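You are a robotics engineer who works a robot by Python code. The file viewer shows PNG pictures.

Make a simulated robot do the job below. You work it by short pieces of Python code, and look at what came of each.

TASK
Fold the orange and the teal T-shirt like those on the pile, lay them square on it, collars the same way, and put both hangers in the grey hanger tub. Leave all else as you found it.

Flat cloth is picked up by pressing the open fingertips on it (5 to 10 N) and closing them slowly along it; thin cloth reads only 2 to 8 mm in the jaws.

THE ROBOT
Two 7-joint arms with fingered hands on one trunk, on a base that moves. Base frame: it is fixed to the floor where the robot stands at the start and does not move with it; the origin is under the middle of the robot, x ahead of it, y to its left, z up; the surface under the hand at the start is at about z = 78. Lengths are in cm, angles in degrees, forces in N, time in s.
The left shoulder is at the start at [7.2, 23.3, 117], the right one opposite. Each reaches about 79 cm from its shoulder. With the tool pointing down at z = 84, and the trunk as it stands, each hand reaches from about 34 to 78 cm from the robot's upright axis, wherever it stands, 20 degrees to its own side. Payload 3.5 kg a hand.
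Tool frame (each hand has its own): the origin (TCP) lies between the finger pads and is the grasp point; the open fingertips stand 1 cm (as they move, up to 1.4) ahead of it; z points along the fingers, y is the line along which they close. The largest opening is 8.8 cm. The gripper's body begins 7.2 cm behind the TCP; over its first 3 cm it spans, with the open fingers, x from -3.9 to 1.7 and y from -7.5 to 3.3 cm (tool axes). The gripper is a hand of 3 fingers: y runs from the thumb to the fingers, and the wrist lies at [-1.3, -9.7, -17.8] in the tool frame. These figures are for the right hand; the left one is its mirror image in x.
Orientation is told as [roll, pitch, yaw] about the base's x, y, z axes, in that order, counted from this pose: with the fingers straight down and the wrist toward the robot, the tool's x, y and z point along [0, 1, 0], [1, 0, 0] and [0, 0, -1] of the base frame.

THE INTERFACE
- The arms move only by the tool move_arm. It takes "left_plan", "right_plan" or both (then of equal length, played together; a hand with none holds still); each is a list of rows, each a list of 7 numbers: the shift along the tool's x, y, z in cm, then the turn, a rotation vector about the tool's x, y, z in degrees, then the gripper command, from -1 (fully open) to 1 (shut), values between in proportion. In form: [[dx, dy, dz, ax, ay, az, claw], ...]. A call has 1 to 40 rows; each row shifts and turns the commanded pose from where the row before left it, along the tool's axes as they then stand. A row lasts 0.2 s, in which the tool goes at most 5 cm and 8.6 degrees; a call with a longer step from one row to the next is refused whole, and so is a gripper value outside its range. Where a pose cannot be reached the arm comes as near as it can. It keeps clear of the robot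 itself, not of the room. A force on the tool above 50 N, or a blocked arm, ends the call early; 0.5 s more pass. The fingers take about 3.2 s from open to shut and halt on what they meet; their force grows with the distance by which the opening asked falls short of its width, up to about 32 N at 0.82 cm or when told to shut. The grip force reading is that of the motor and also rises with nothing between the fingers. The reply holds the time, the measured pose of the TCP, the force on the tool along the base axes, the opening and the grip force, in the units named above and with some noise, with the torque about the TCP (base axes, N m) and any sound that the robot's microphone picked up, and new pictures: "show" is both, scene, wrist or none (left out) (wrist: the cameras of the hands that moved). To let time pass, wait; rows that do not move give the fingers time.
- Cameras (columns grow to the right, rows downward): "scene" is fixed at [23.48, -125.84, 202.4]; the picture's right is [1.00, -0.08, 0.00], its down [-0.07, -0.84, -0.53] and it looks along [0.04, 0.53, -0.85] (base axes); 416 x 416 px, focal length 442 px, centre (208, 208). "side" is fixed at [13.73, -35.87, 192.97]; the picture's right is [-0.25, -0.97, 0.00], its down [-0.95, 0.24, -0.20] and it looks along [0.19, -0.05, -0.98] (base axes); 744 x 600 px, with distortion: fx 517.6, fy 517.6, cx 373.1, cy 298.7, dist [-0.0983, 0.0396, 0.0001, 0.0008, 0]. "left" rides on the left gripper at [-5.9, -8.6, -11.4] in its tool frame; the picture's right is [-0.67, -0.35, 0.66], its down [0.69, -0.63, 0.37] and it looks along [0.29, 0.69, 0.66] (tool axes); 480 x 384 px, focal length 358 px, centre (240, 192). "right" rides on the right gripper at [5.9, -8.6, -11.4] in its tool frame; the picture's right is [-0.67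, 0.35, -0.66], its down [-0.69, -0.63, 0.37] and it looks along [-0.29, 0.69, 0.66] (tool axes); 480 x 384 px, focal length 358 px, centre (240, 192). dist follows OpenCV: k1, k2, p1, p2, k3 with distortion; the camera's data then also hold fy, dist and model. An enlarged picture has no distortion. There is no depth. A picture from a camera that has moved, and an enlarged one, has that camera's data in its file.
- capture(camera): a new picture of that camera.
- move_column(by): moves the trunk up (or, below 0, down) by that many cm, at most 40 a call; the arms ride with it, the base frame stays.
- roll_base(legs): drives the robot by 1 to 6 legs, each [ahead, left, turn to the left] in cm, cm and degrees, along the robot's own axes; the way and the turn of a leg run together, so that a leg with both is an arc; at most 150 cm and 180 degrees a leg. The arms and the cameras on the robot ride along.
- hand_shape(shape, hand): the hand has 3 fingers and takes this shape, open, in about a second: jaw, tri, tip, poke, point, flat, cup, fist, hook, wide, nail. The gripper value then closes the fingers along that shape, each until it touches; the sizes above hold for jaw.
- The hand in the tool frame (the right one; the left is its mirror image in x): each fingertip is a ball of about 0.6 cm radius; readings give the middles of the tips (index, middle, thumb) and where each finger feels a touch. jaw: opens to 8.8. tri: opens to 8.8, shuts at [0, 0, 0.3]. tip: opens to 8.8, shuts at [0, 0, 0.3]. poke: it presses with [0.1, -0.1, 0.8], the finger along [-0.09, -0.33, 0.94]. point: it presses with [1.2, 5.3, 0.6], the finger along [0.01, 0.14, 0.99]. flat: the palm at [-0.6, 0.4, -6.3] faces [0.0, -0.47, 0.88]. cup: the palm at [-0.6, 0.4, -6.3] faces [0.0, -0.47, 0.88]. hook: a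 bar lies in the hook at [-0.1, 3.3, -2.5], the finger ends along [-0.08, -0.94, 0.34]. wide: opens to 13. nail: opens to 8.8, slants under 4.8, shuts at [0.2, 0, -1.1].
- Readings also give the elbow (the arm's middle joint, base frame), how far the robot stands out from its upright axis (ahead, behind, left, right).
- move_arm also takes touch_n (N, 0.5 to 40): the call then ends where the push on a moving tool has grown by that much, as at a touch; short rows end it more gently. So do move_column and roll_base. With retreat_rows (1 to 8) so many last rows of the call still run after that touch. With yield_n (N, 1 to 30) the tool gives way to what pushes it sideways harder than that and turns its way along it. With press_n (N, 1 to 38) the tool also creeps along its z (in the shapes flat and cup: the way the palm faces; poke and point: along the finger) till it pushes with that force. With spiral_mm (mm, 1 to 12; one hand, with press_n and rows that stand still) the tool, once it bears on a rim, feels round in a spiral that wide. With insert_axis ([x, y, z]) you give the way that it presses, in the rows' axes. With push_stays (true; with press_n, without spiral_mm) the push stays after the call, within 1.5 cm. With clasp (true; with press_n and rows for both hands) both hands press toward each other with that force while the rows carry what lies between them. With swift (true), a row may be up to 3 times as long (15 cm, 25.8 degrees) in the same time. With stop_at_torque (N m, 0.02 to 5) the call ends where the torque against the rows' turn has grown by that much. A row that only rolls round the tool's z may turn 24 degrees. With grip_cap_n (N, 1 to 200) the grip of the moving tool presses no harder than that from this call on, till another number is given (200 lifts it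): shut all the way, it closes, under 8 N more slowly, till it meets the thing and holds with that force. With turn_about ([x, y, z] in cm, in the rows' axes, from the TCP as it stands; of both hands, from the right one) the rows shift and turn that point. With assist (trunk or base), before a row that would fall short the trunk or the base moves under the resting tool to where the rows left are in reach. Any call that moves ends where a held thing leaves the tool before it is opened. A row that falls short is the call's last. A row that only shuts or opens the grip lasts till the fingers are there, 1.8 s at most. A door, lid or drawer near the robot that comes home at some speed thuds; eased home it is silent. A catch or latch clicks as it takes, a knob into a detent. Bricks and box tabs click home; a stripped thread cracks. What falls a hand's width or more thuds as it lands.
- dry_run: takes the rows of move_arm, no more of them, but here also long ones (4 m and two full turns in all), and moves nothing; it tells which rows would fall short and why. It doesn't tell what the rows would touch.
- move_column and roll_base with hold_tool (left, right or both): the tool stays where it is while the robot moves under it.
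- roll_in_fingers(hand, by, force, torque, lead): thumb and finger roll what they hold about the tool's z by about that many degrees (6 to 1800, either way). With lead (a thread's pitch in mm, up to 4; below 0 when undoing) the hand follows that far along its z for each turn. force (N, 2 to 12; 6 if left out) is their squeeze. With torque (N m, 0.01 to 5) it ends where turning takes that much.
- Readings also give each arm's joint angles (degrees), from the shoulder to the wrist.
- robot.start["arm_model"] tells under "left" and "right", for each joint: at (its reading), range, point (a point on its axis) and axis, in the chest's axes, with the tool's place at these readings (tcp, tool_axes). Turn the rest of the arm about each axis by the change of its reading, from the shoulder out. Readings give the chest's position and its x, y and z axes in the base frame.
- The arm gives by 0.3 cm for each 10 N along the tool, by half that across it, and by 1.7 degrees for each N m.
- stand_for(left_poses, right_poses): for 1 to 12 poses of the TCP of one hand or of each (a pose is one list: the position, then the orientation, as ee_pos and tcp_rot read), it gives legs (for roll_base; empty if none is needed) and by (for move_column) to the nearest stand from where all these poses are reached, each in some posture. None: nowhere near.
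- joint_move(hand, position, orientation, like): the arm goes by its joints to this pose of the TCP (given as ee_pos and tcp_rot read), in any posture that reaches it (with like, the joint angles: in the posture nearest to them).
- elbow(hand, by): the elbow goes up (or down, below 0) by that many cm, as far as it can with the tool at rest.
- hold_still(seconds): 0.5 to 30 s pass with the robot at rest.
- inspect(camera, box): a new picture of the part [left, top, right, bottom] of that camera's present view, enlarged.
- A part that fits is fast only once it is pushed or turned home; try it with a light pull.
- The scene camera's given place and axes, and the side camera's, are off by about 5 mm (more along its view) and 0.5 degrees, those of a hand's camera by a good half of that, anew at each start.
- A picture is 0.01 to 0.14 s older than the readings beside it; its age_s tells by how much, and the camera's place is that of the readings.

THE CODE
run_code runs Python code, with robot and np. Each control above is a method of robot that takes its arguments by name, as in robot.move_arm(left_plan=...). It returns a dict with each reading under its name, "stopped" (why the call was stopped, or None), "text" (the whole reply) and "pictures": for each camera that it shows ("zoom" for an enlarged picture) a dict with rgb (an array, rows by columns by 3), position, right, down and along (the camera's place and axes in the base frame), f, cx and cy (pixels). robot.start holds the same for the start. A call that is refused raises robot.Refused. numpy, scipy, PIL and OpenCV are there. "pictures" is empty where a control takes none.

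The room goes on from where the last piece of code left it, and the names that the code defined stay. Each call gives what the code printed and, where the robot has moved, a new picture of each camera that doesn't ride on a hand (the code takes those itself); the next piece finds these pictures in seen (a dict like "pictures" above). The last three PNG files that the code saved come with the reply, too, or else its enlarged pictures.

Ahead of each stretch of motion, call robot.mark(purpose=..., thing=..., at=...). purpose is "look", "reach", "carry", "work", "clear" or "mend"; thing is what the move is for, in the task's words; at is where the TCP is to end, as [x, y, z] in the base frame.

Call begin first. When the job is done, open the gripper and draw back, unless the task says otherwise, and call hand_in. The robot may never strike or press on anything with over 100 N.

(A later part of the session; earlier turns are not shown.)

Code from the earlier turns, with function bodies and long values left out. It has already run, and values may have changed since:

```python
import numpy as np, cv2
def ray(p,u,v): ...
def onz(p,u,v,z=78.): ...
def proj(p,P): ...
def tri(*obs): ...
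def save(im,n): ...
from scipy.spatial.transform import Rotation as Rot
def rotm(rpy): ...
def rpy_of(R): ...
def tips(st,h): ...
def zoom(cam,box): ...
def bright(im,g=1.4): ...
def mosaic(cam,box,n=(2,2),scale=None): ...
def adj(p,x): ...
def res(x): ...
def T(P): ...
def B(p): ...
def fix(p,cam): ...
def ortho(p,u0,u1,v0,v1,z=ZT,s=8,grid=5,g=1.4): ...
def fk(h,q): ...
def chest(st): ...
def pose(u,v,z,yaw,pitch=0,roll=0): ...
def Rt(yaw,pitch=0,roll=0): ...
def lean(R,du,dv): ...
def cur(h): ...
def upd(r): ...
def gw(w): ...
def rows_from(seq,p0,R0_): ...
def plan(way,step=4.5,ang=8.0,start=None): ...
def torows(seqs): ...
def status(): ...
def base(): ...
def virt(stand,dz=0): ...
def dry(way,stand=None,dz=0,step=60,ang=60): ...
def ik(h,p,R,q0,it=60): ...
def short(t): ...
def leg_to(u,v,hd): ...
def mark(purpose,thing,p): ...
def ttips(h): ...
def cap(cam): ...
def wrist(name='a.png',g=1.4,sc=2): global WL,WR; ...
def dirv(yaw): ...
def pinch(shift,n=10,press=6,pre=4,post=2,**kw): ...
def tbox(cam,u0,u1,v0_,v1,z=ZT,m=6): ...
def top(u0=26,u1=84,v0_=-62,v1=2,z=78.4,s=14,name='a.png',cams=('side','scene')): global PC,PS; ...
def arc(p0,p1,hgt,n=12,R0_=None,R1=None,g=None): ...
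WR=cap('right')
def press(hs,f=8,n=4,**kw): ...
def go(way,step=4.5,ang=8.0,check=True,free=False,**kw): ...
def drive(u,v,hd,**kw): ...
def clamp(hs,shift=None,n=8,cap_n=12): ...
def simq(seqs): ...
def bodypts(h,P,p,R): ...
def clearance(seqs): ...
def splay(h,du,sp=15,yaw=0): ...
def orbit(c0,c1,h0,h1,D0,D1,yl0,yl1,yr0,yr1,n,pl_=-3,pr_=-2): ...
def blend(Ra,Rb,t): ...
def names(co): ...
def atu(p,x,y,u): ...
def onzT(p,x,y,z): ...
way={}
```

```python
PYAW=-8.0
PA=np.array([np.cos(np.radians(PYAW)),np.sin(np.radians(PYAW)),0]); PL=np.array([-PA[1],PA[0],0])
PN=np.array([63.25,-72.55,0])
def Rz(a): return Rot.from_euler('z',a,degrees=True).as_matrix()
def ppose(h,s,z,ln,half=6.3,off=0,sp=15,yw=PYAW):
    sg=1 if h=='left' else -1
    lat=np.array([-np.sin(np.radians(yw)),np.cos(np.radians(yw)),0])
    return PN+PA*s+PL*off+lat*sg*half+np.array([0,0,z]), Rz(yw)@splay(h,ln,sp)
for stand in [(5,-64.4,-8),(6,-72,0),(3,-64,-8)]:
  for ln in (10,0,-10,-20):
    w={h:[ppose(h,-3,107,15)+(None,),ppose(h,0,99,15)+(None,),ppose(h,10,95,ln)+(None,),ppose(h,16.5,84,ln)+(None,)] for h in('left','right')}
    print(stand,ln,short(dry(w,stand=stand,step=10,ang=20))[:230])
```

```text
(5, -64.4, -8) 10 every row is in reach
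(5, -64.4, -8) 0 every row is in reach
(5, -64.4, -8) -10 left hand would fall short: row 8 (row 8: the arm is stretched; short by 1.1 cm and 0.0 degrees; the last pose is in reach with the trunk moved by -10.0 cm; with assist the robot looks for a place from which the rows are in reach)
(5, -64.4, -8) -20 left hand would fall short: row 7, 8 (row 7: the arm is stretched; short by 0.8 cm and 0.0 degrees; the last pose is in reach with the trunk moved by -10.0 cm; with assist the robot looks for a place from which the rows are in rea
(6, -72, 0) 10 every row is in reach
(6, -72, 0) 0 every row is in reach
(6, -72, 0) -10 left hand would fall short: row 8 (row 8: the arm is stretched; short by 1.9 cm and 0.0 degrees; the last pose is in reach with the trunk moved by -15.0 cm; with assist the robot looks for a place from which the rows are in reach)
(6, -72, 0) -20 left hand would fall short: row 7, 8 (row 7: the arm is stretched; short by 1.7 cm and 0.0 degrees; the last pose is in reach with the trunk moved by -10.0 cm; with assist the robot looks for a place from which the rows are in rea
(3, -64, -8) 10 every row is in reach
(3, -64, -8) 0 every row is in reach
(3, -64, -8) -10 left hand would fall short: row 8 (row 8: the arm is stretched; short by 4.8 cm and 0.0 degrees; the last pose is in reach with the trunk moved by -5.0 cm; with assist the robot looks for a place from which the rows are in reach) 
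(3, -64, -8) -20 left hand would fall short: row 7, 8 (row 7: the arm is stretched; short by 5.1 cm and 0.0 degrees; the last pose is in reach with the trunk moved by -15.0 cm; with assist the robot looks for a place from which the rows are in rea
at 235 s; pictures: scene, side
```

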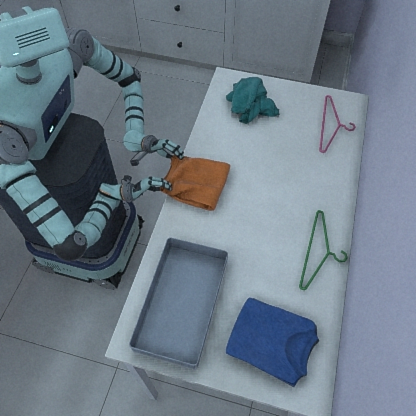

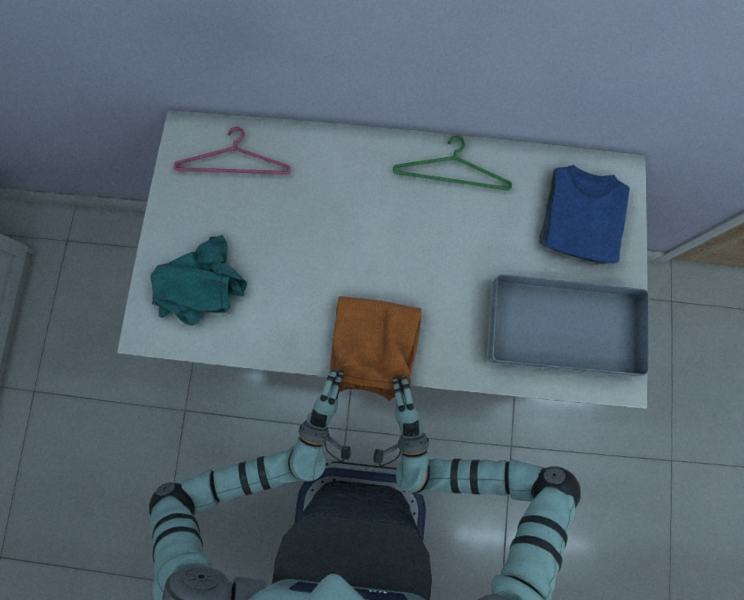

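```python
mark('carry','orange T-shirt',np.array([80,-74.9,84]))
way={}
for h,sg in (('left',1),('right',-1)):
    way[h]=[(np.array([u,-27.6+sg*6.35,z]),splay(h,ln),None) for u,z,ln in [(31.3,85,60),(33.6,90.3,45),(36.3,95.5,28),(37.6,101,15),(37.8,106.5,8)]]
print(clearance(plan(way)))
r=go(way,step=2.5,ang=6)
status()
wrist('b.png')
z1=tbox('scene',25,55,-45,-10,z=95,m=25)
save(bright(z1['rgb']) if False else z1['rgb'],'a.png') if False else None
from PIL import Image
Image.fromarray(z1['rgb']).save('a.png')
```

```text
arm gap min 2.8 at row 1/11; lowest link z 75.9; ik err 0.01 0.01 end q [  77.   23.  -12.  109.   93. -151.  112.] [104.  58. -60. 110.  93. -94. 110.]
2.77807392186182
   ["left joints allow a turn about the tool's z of: [130.0, -90.0]", "right joints allow a turn about the tool's z of: [90.0, -130.0]", 'stops so far: 1, the hardest at 55 N']
  left p [ 37.87 -21.25 106.4 ] rpy [-15.  -8.  -0.] F [-1.4  0.   0.2] w 0.0 gf 17.9 q [79, 31, -18, 110, 94, -141, 112] elb [ 20.   2. 100.]
  right p [ 37.83 -33.99 106.47] rpy [15. -8. -0.] F [-0.7 -0.5 -0.9] w 0.15 gf 18.2 q [104, 58, -59, 111, 93, -95, 111] elb [ 17. -66. 115.]
Traceback (most recent call last):
  File "code82", line 12, in <module>
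    Image.fromarray(z1['rgb']).save('a.png')
                    ~~^^^^^^^
TypeError: list indices must be integers or slices, not str
at 239 s; pictures: scene, side, b.png
```

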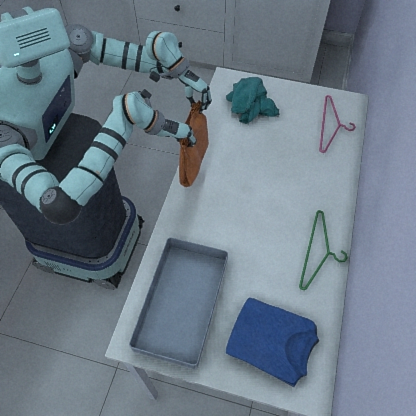

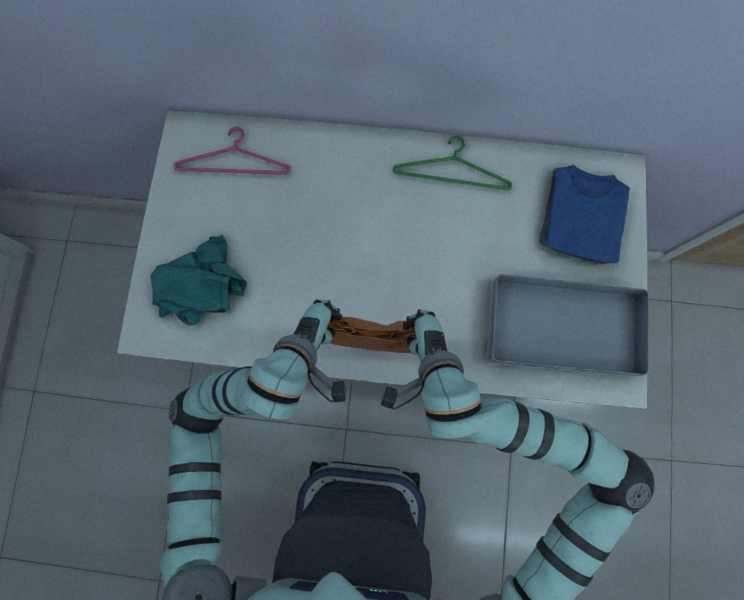

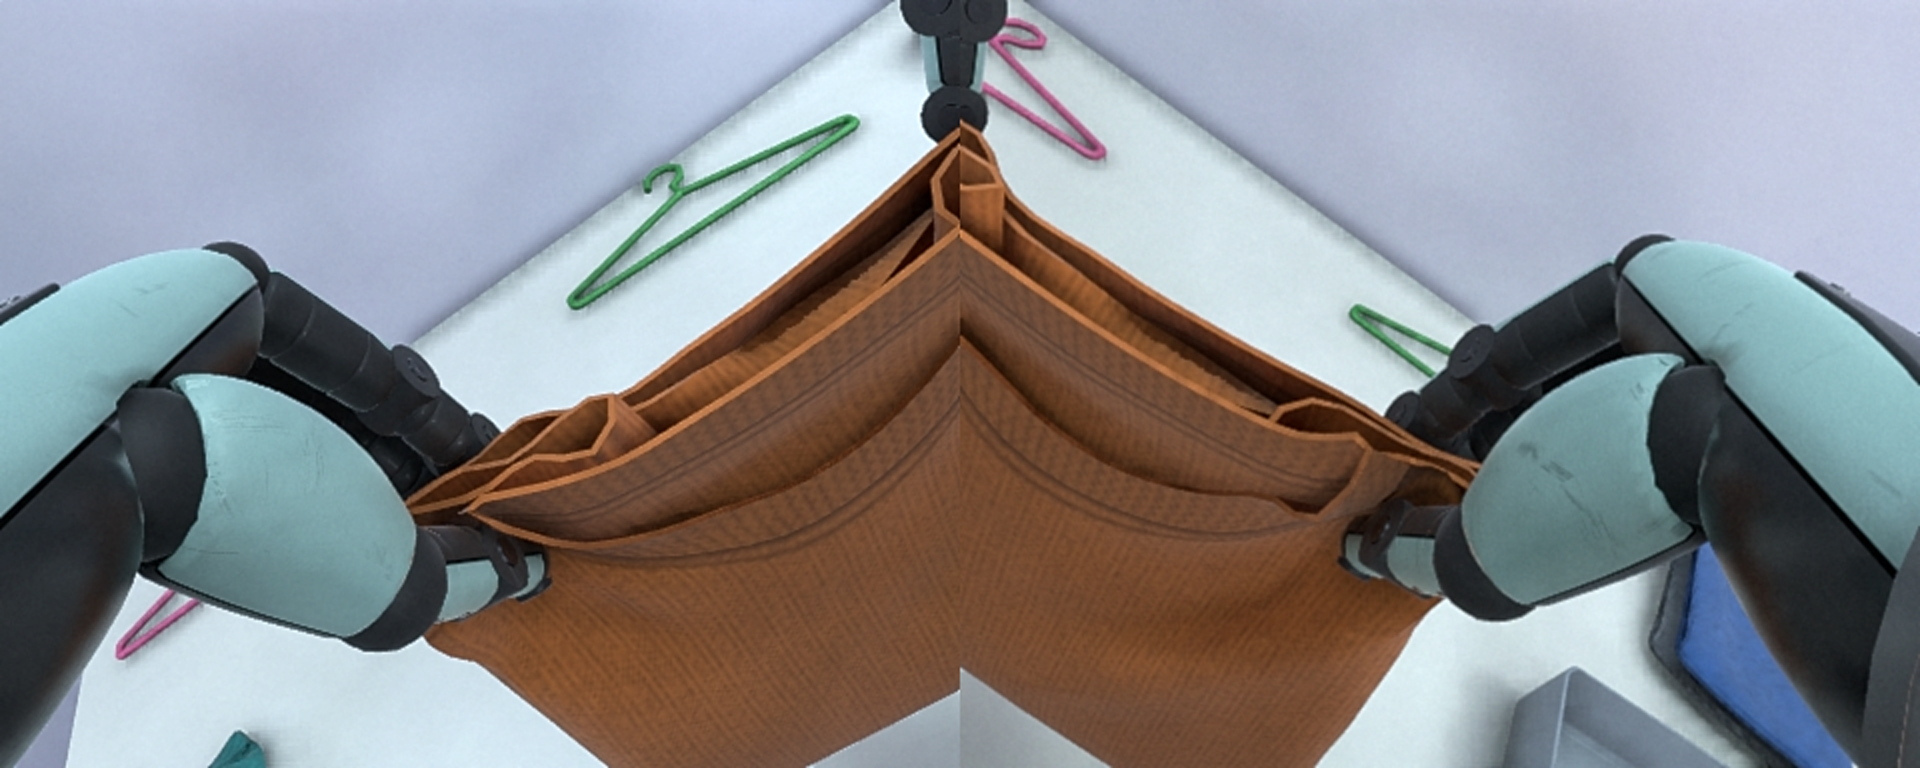

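```python
r=drive(5.3,-65.0,-8)
status(); print(base())
top(45,95,-100,-50,81.7,11,'a.png')
wrist('b.png')
```

```text
drive [ 26.5 -35.   -7.9] None [  5.46 -65.01  -8.29]
  left p [ 62.7  -65.74 106.45] rpy [-15.  -8.  -8.] F [-0.9 -1.   1. ] w 0.0 gf 17.9 q [79, 31, -18, 110, 94, -141, 112] elb [ 48. -40. 100.]
  right p [ 60.79 -78.29 106.55] rpy [15. -8. -8.] F [ 0.1 -0.1  0.1] w 0.15 gf 17.4 q [104, 58, -59, 110, 94, -95, 111] elb [  36. -108.  115.]
[  5.46 -65.01  -8.29]
at 244 s; pictures: scene, side, a.png, b.png
```

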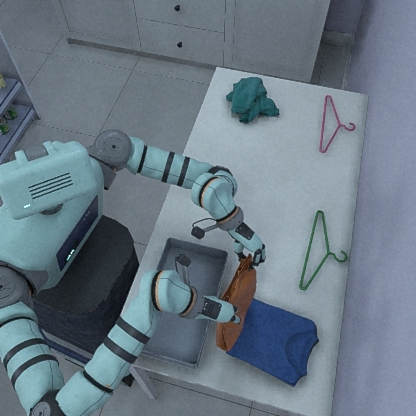

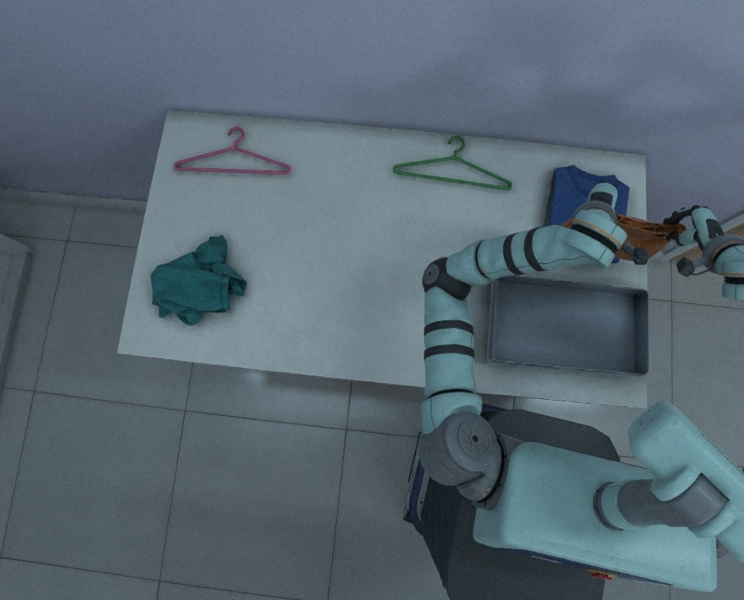

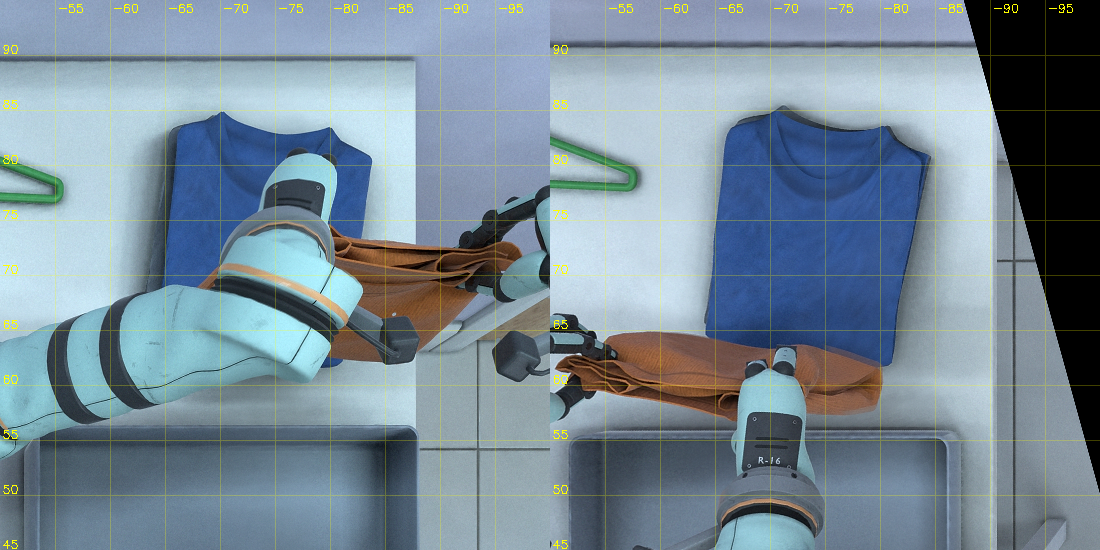

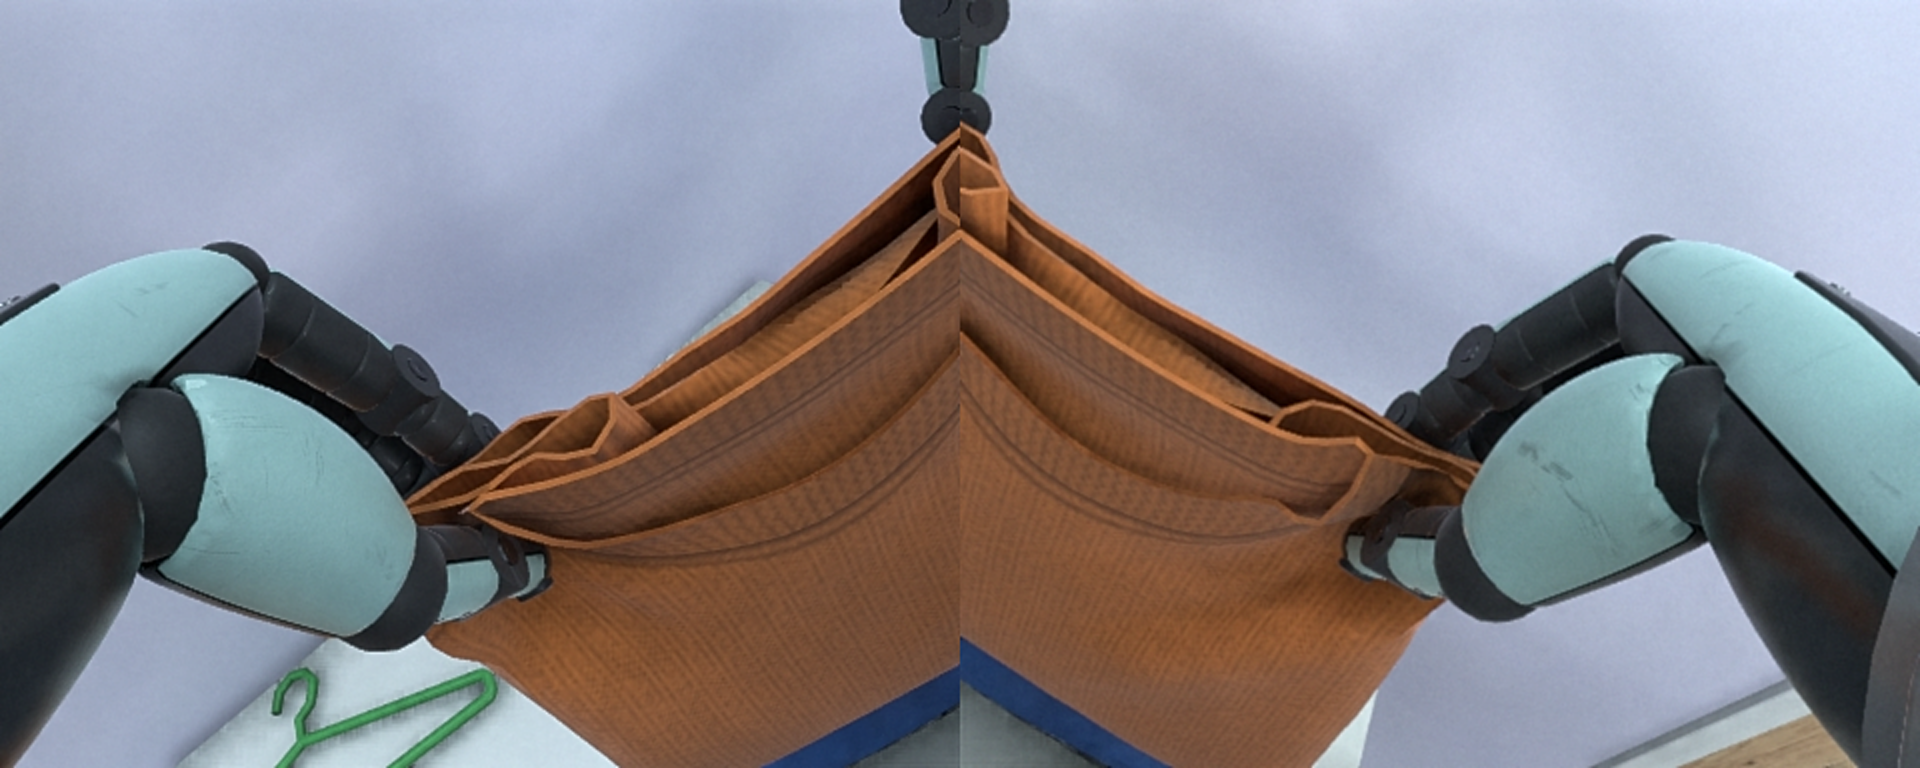

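```python
way={h:[ppose(h,s,z,ln,6.35,0.1,yw=-9.5)+(None,) for s,z,ln in [(-0.5,102.5,6),(0.3,99.6,4),(3.5,98.6,2),(7.3,97.0,0),(10.6,94.2,0),(13.0,91.0,-2)]] for h in('left','right')}
print(clearance(plan(way)))
r=go(way,step=2.0,ang=6)
status()
top(52,92,-92,-55,82.7,14,'a.png')
wrist('b.png')
```

```text
arm gap min 2.8 at row 1/6; lowest link z 88.9; ik err 0.01 0.01 end q [ 77.  19. -17.  63.  60. -97.  63.] [ 92.  37. -61.  65.  83. -74.  77.]
2.803149478126473
   ["left joints allow a turn about the tool's z of: [60.0, -60.0]", "right joints allow a turn about the tool's z of: [50.0, -70.0]", 'stops so far: 1, the hardest at 55 N']
  left p [ 77.26 -68.2   90.89] rpy [-15.   2.  -9.] F [-1.   0.5  2.7] w 0.0 gf 17.7 q [77, 20, -19, 65, 62, -97, 65] elb [ 48. -45.  97.]
  right p [ 75.2  -80.67  90.89] rpy [15.  2. -9.] F [-0.9  0.4 -0.6] w 0.15 gf 17.8 q [92, 37, -61, 66, 83, -74, 78] elb [  41. -101.  106.]
at 248 s; pictures: scene, side, a.png, b.png
```

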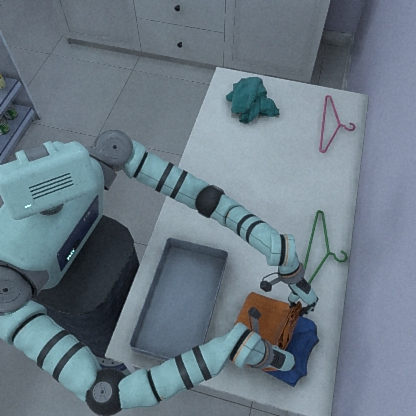

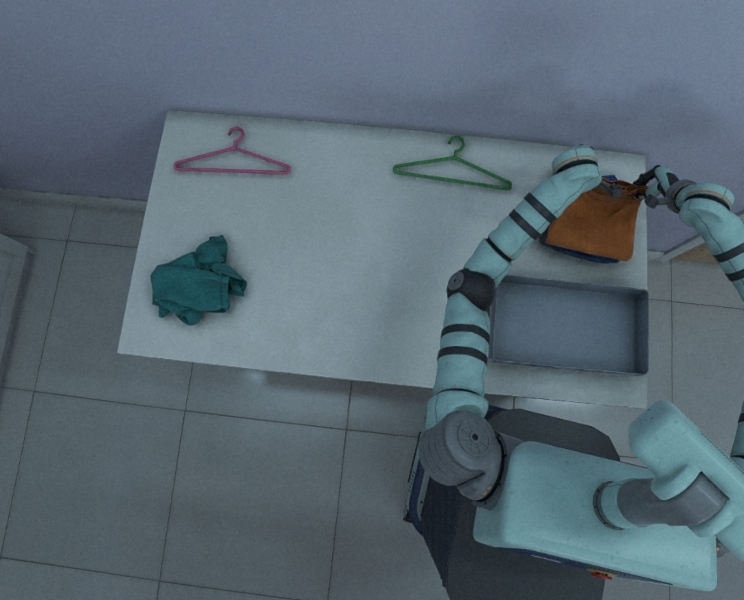

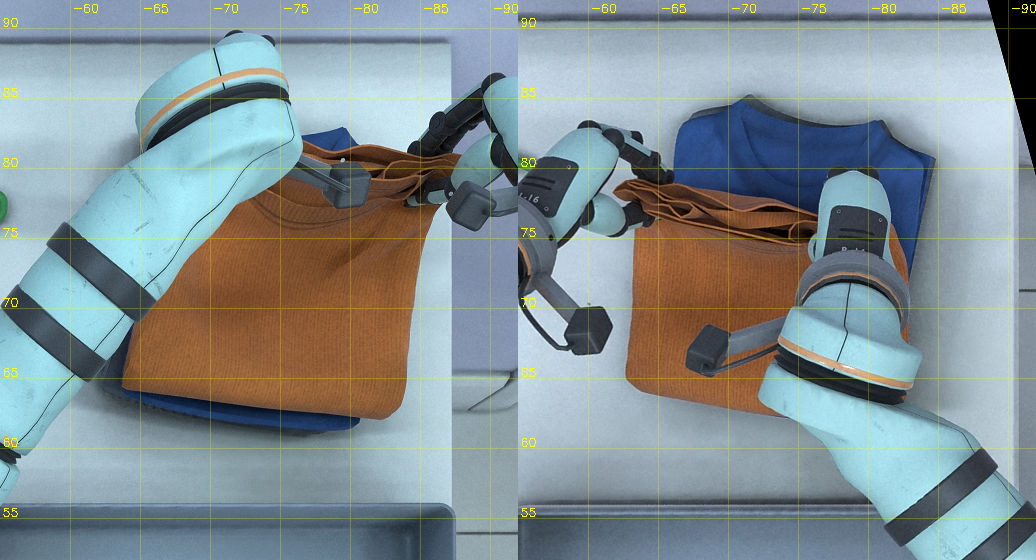

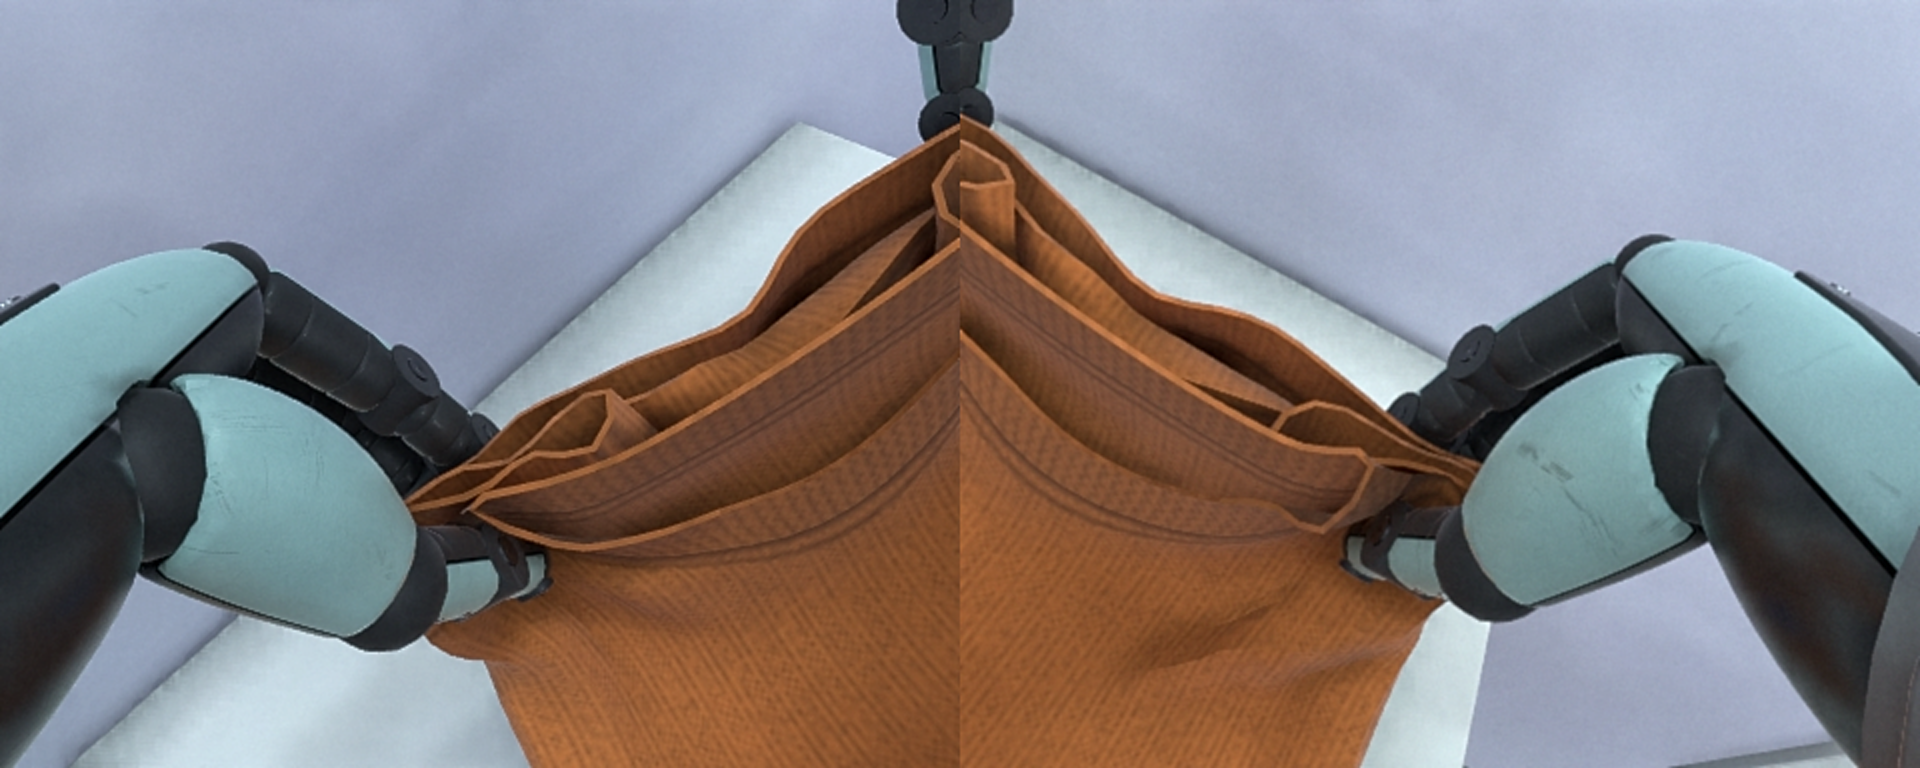

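```python
way={h:[ppose(h,s,z,ln,6.35,0.15,yw=-9.0)+(None,) for s,z,ln in [(14.6,87.6,-3),(15.5,84.4,-4)]] for h in('left','right')}
r=go(way,step=1.5,ang=6)
status()
top(52,92,-92,-55,83.2,14,'a.png')
wrist('b.png')
```

```text
["left joints allow a turn about the tool's z of: [40.0, -40.0]", "right joints allow a turn about the tool's z of: [30.0, -40.0]", 'stops so far: 1, the hardest at 55 N']
  left p [ 79.59 -68.23  84.6 ] rpy [-15.   4.  -9.] F [-1.   0.8  4.8] w 0.0 gf 18.1 q [78, 18, -21, 50, 58, -82, 54] elb [ 47. -47.  97.]
  right p [ 77.62 -80.83  84.56] rpy [15.  4. -9.] F [-1.4 -0.8  3.5] w 0.15 gf 18.1 q [89, 28, -61, 49, 81, -66, 66] elb [ 42. -97. 103.]
at 251 s; pictures: scene, side, a.png, b.png
```

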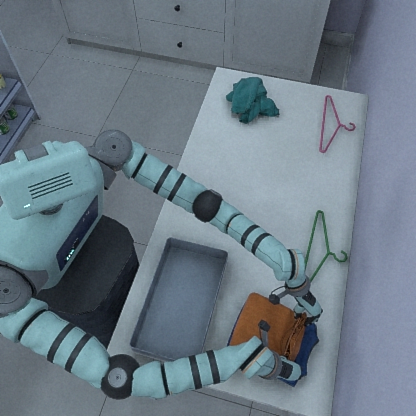

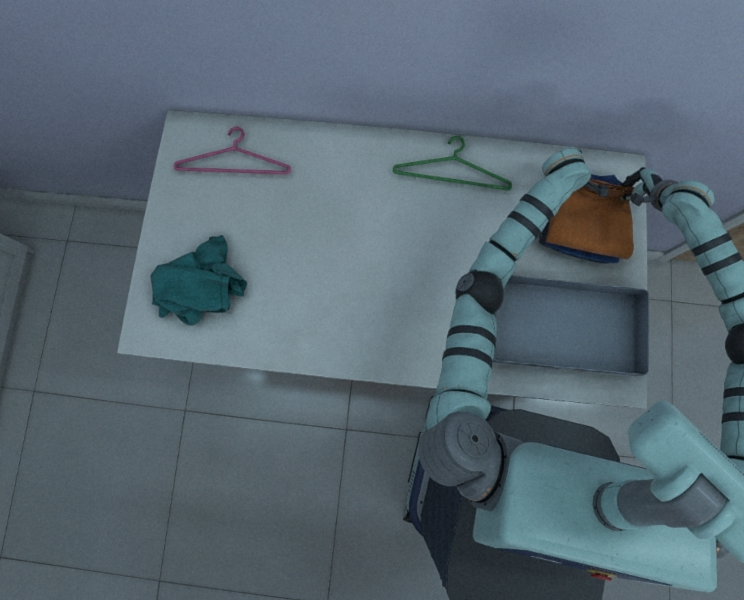

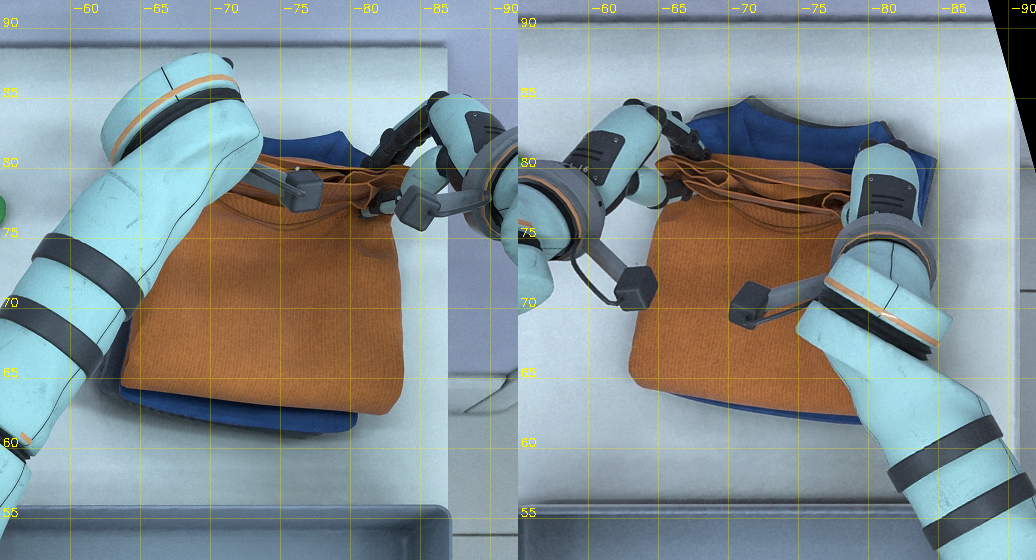

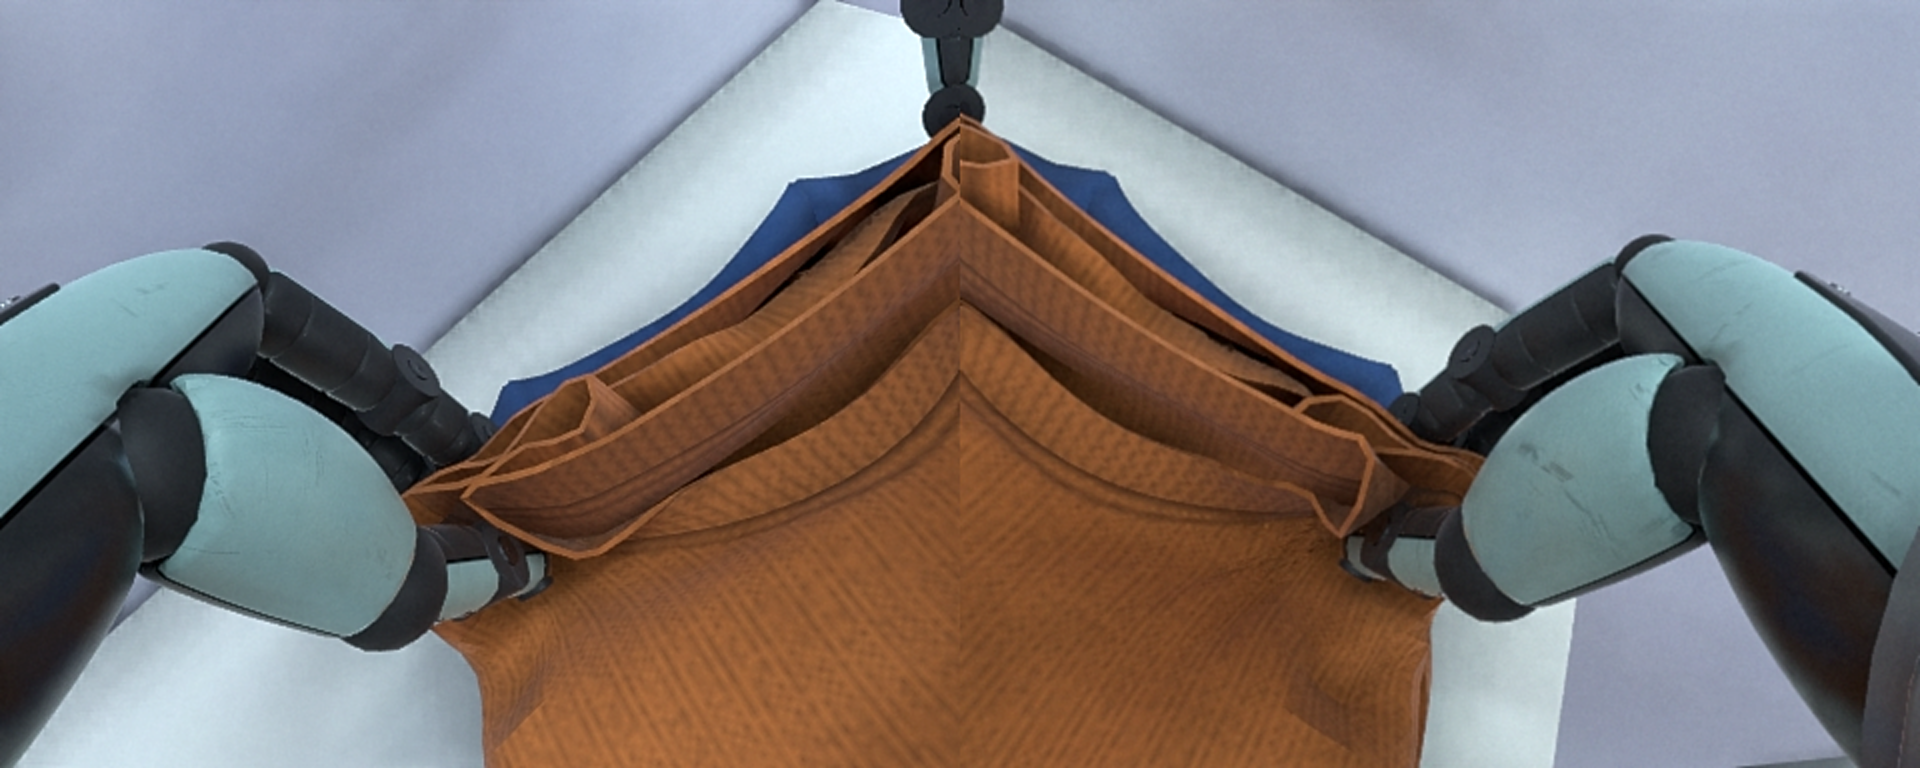

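```python
mark('clear','orange T-shirt',np.array([80,-75,92]))
way={h:[ppose(h,16.1,84.9,-2,6.35,0.15,yw=-9.0)+(gw(2.0),4),ppose(h,18.3,85.4,4,6.4,0.15,yw=-9.0)+(gw(7.0),8)] for h in('left','right')}
r=go(way,step=1.5,ang=6)
status(); print(ttips('left'),ttips('right'))
top(52,92,-92,-55,83.2,14,'a.png')
wrist('b.png')
```

```text
["left joints allow a turn about the tool's z of: [30.0, -40.0]", "right joints allow a turn about the tool's z of: [30.0, -30.0]", 'stops so far: 1, the hardest at 55 N']
  left p [ 82.5  -68.59  85.23] rpy [-15.  -4.  -9.] F [-0.9 -0.8  1.5] w 6.96 gf 0.1 q [79, 18, -22, 47, 52, -70, 49] elb [ 47. -47.  98.]
  right p [ 80.33 -81.2   85.25] rpy [15. -4. -9.] F [-2.3 -0.7 -1.3] w 7.1 gf 0.0 q [89, 28, -61, 47, 73, -57, 64] elb [ 42. -96. 103.]
[[ 86.35 -69.76  85.27]
 [ 86.62 -68.37  84.94]
 [ 78.42 -68.    84.72]] [[ 84.51 -81.3   85.31]
 [ 84.31 -82.62  84.89]
 [ 76.36 -80.48  84.66]]
at 255 s; pictures: scene, side, a.png, b.png
```

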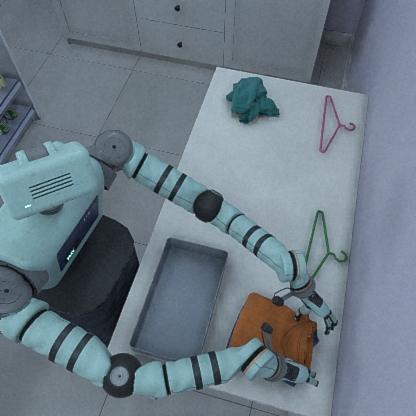

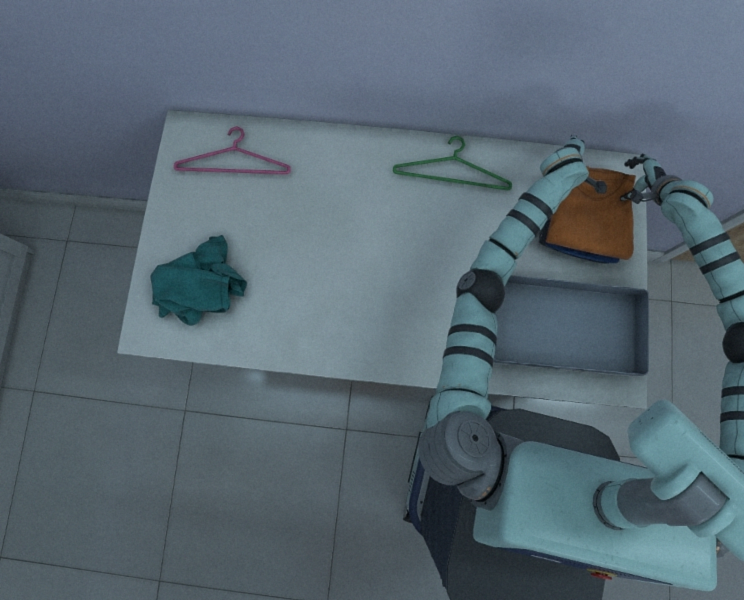

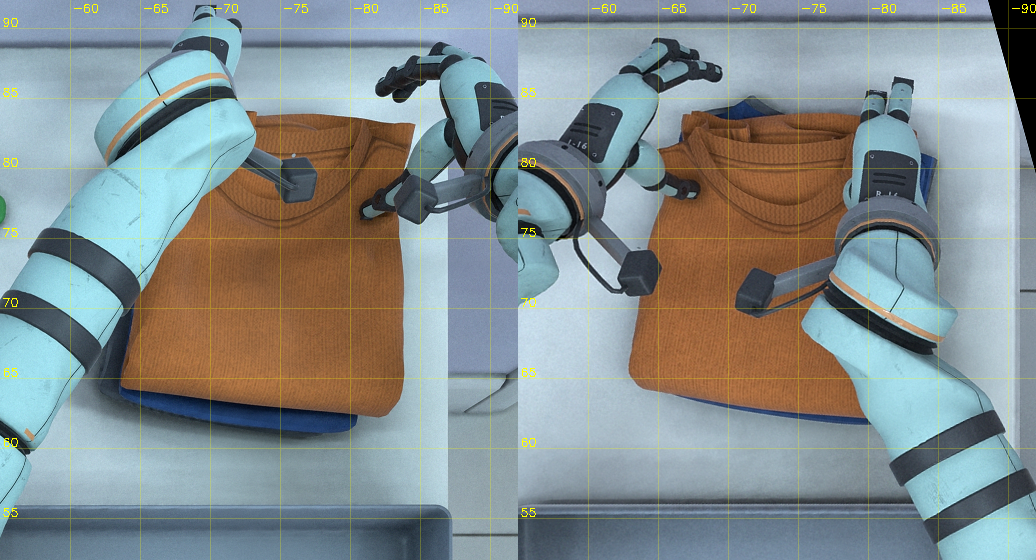

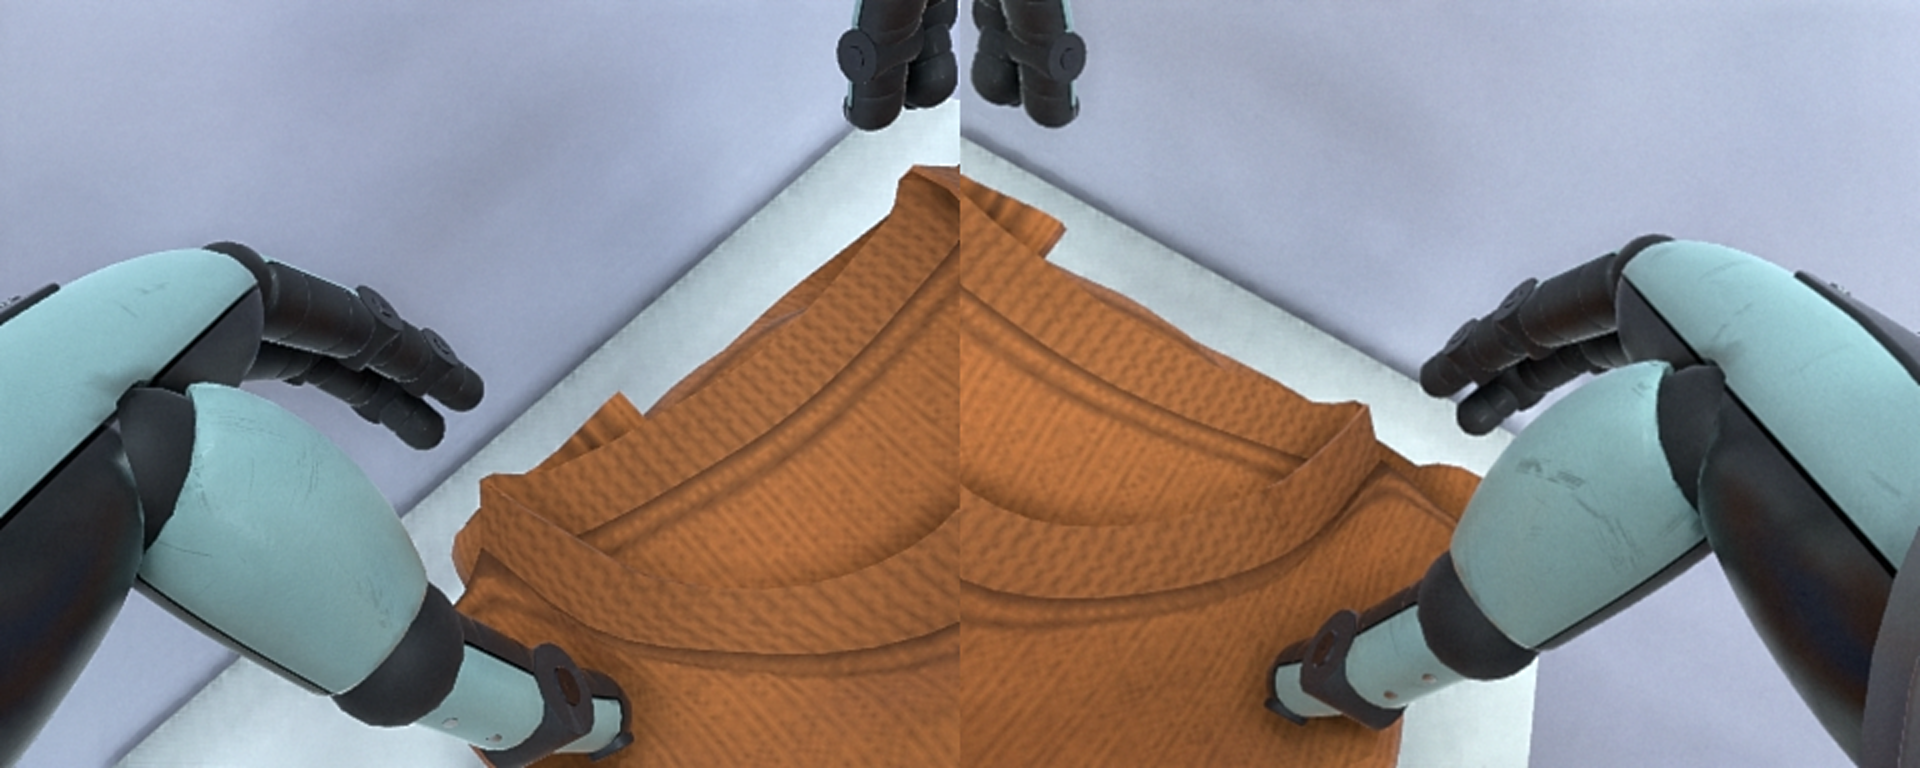

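```python
mark('clear','orange T-shirt',np.array([52,-72,102]))
way={h:[ppose(h,17.5,90,6,6.8,0.15,yw=-9.0)+(gw(7.0),2),ppose(h,8,99,6,11,0,sp=8,yw=-8.5)+(gw(5.0),),ppose(h,-10,102,4,17,0,sp=0,yw=-8.3)+(gw(4.0),)] for h in('left','right')}
print(clearance(plan(way)))
r=go(way,step=4,ang=6)
status()
top(52,92,-92,-55,83.5,14,'a.png')
top(28,70,-8,32,79,14,'b.png')
```

```text
arm gap min 3.4 at row 1/11; lowest link z 89.8; ik err 0.02 0.01 end q [  73.   56.  -22.  131.  121. -152.  129.] [ 102.   77.  -61.  132.  104. -105.  114.]
3.356973359637471
   ["left joints allow a turn about the tool's z of: [110.0, -40.0]", "right joints allow a turn about the tool's z of: [90.0, -120.0]", 'stops so far: 1, the hardest at 55 N']
  left p [ 55.66 -54.44 102.11] rpy [ 0. -4. -8.] F [-0.9  0.3  0.5] w 4.07 gf 0.1 q [76, 61, -27, 132, 117, -141, 124] elb [ 45. -27. 105.]
  right p [ 50.88 -88.   102.05] rpy [-0. -4. -8.] F [-0.8  1.1 -0.7] w 4.03 gf 0.0 q [104, 76, -63, 132, 105, -106, 114] elb [  29. -114.  117.]
at 258 s; pictures: scene, side, a.png, b.png
```

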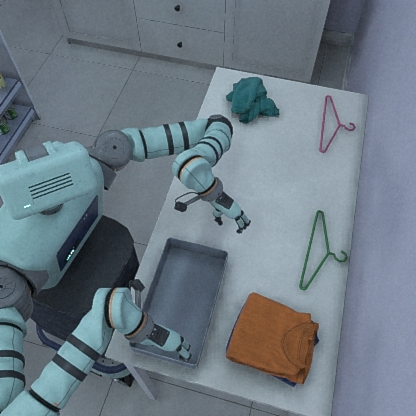

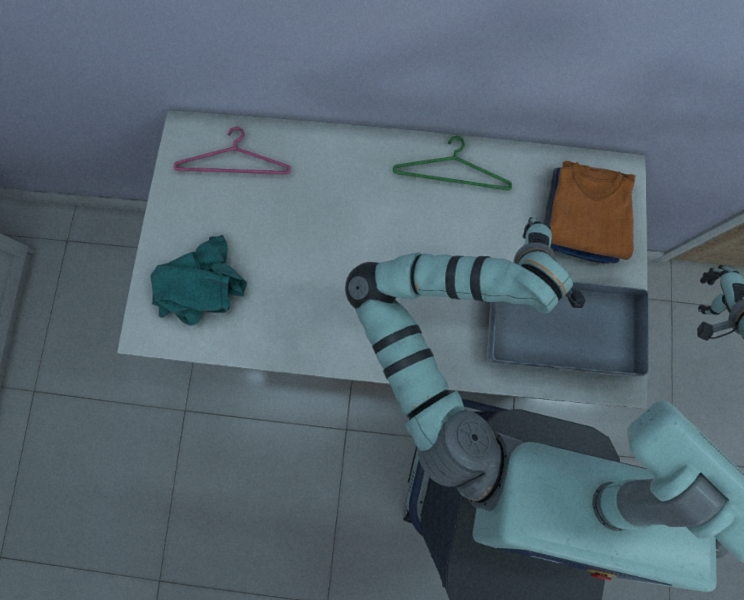

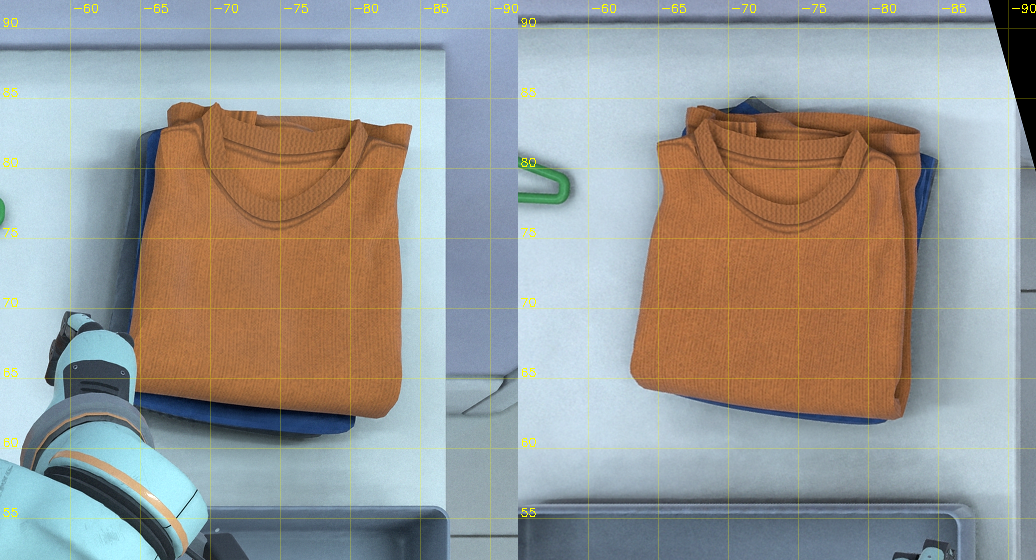

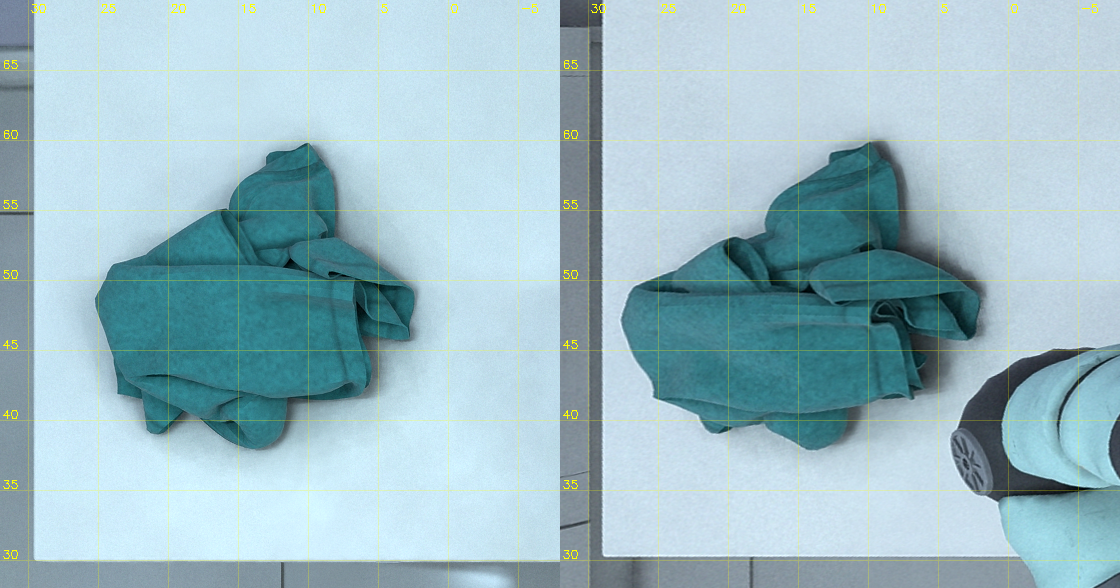

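```python
bs=tbox('side',36,62,1,28,z=80,m=4); bc=tbox('scene',36,62,1,28,z=80,m=2)
print(bs,bc)
ZS=zoom('side',bs); ZC=zoom('scene',bc)
print(type(ZS), ZS['rgb'].shape, ZC['rgb'].shape)
import cv2
def boost(im,lo=None,hi=None,g=0.8):
    a=im.astype(float); m=(a[...,1]>a[...,0]*1.5)
    hi_=np.percentile(a[m][:,1],99.5)*1.1 if hi is None else hi
    return (np.clip(a/hi_,0,1)**g*255).astype(np.uint8)
Image.fromarray(cv2.resize(boost(ZS['rgb']),None,fx=1.5,fy=1.5,interpolation=cv2.INTER_CUBIC)).save('a.png')
Image.fromarray(cv2.resize(boost(ZC['rgb']),None,fx=2.2,fy=2.2,interpolation=cv2.INTER_CUBIC)).save('b.png')
```

```text
[np.float64(122.62798578851783), np.float64(213.5718134202291), np.float64(264.73530809778566), np.float64(343.7897187755158)] [np.float64(210.2643456278614), np.float64(67.06446387434025), np.float64(296.0061321457897), np.float64(133.33868232571592)]
<class 'dict'> (603, 744, 3) (416, 416, 3)
at 258 s; pictures: a.png, b.png
```

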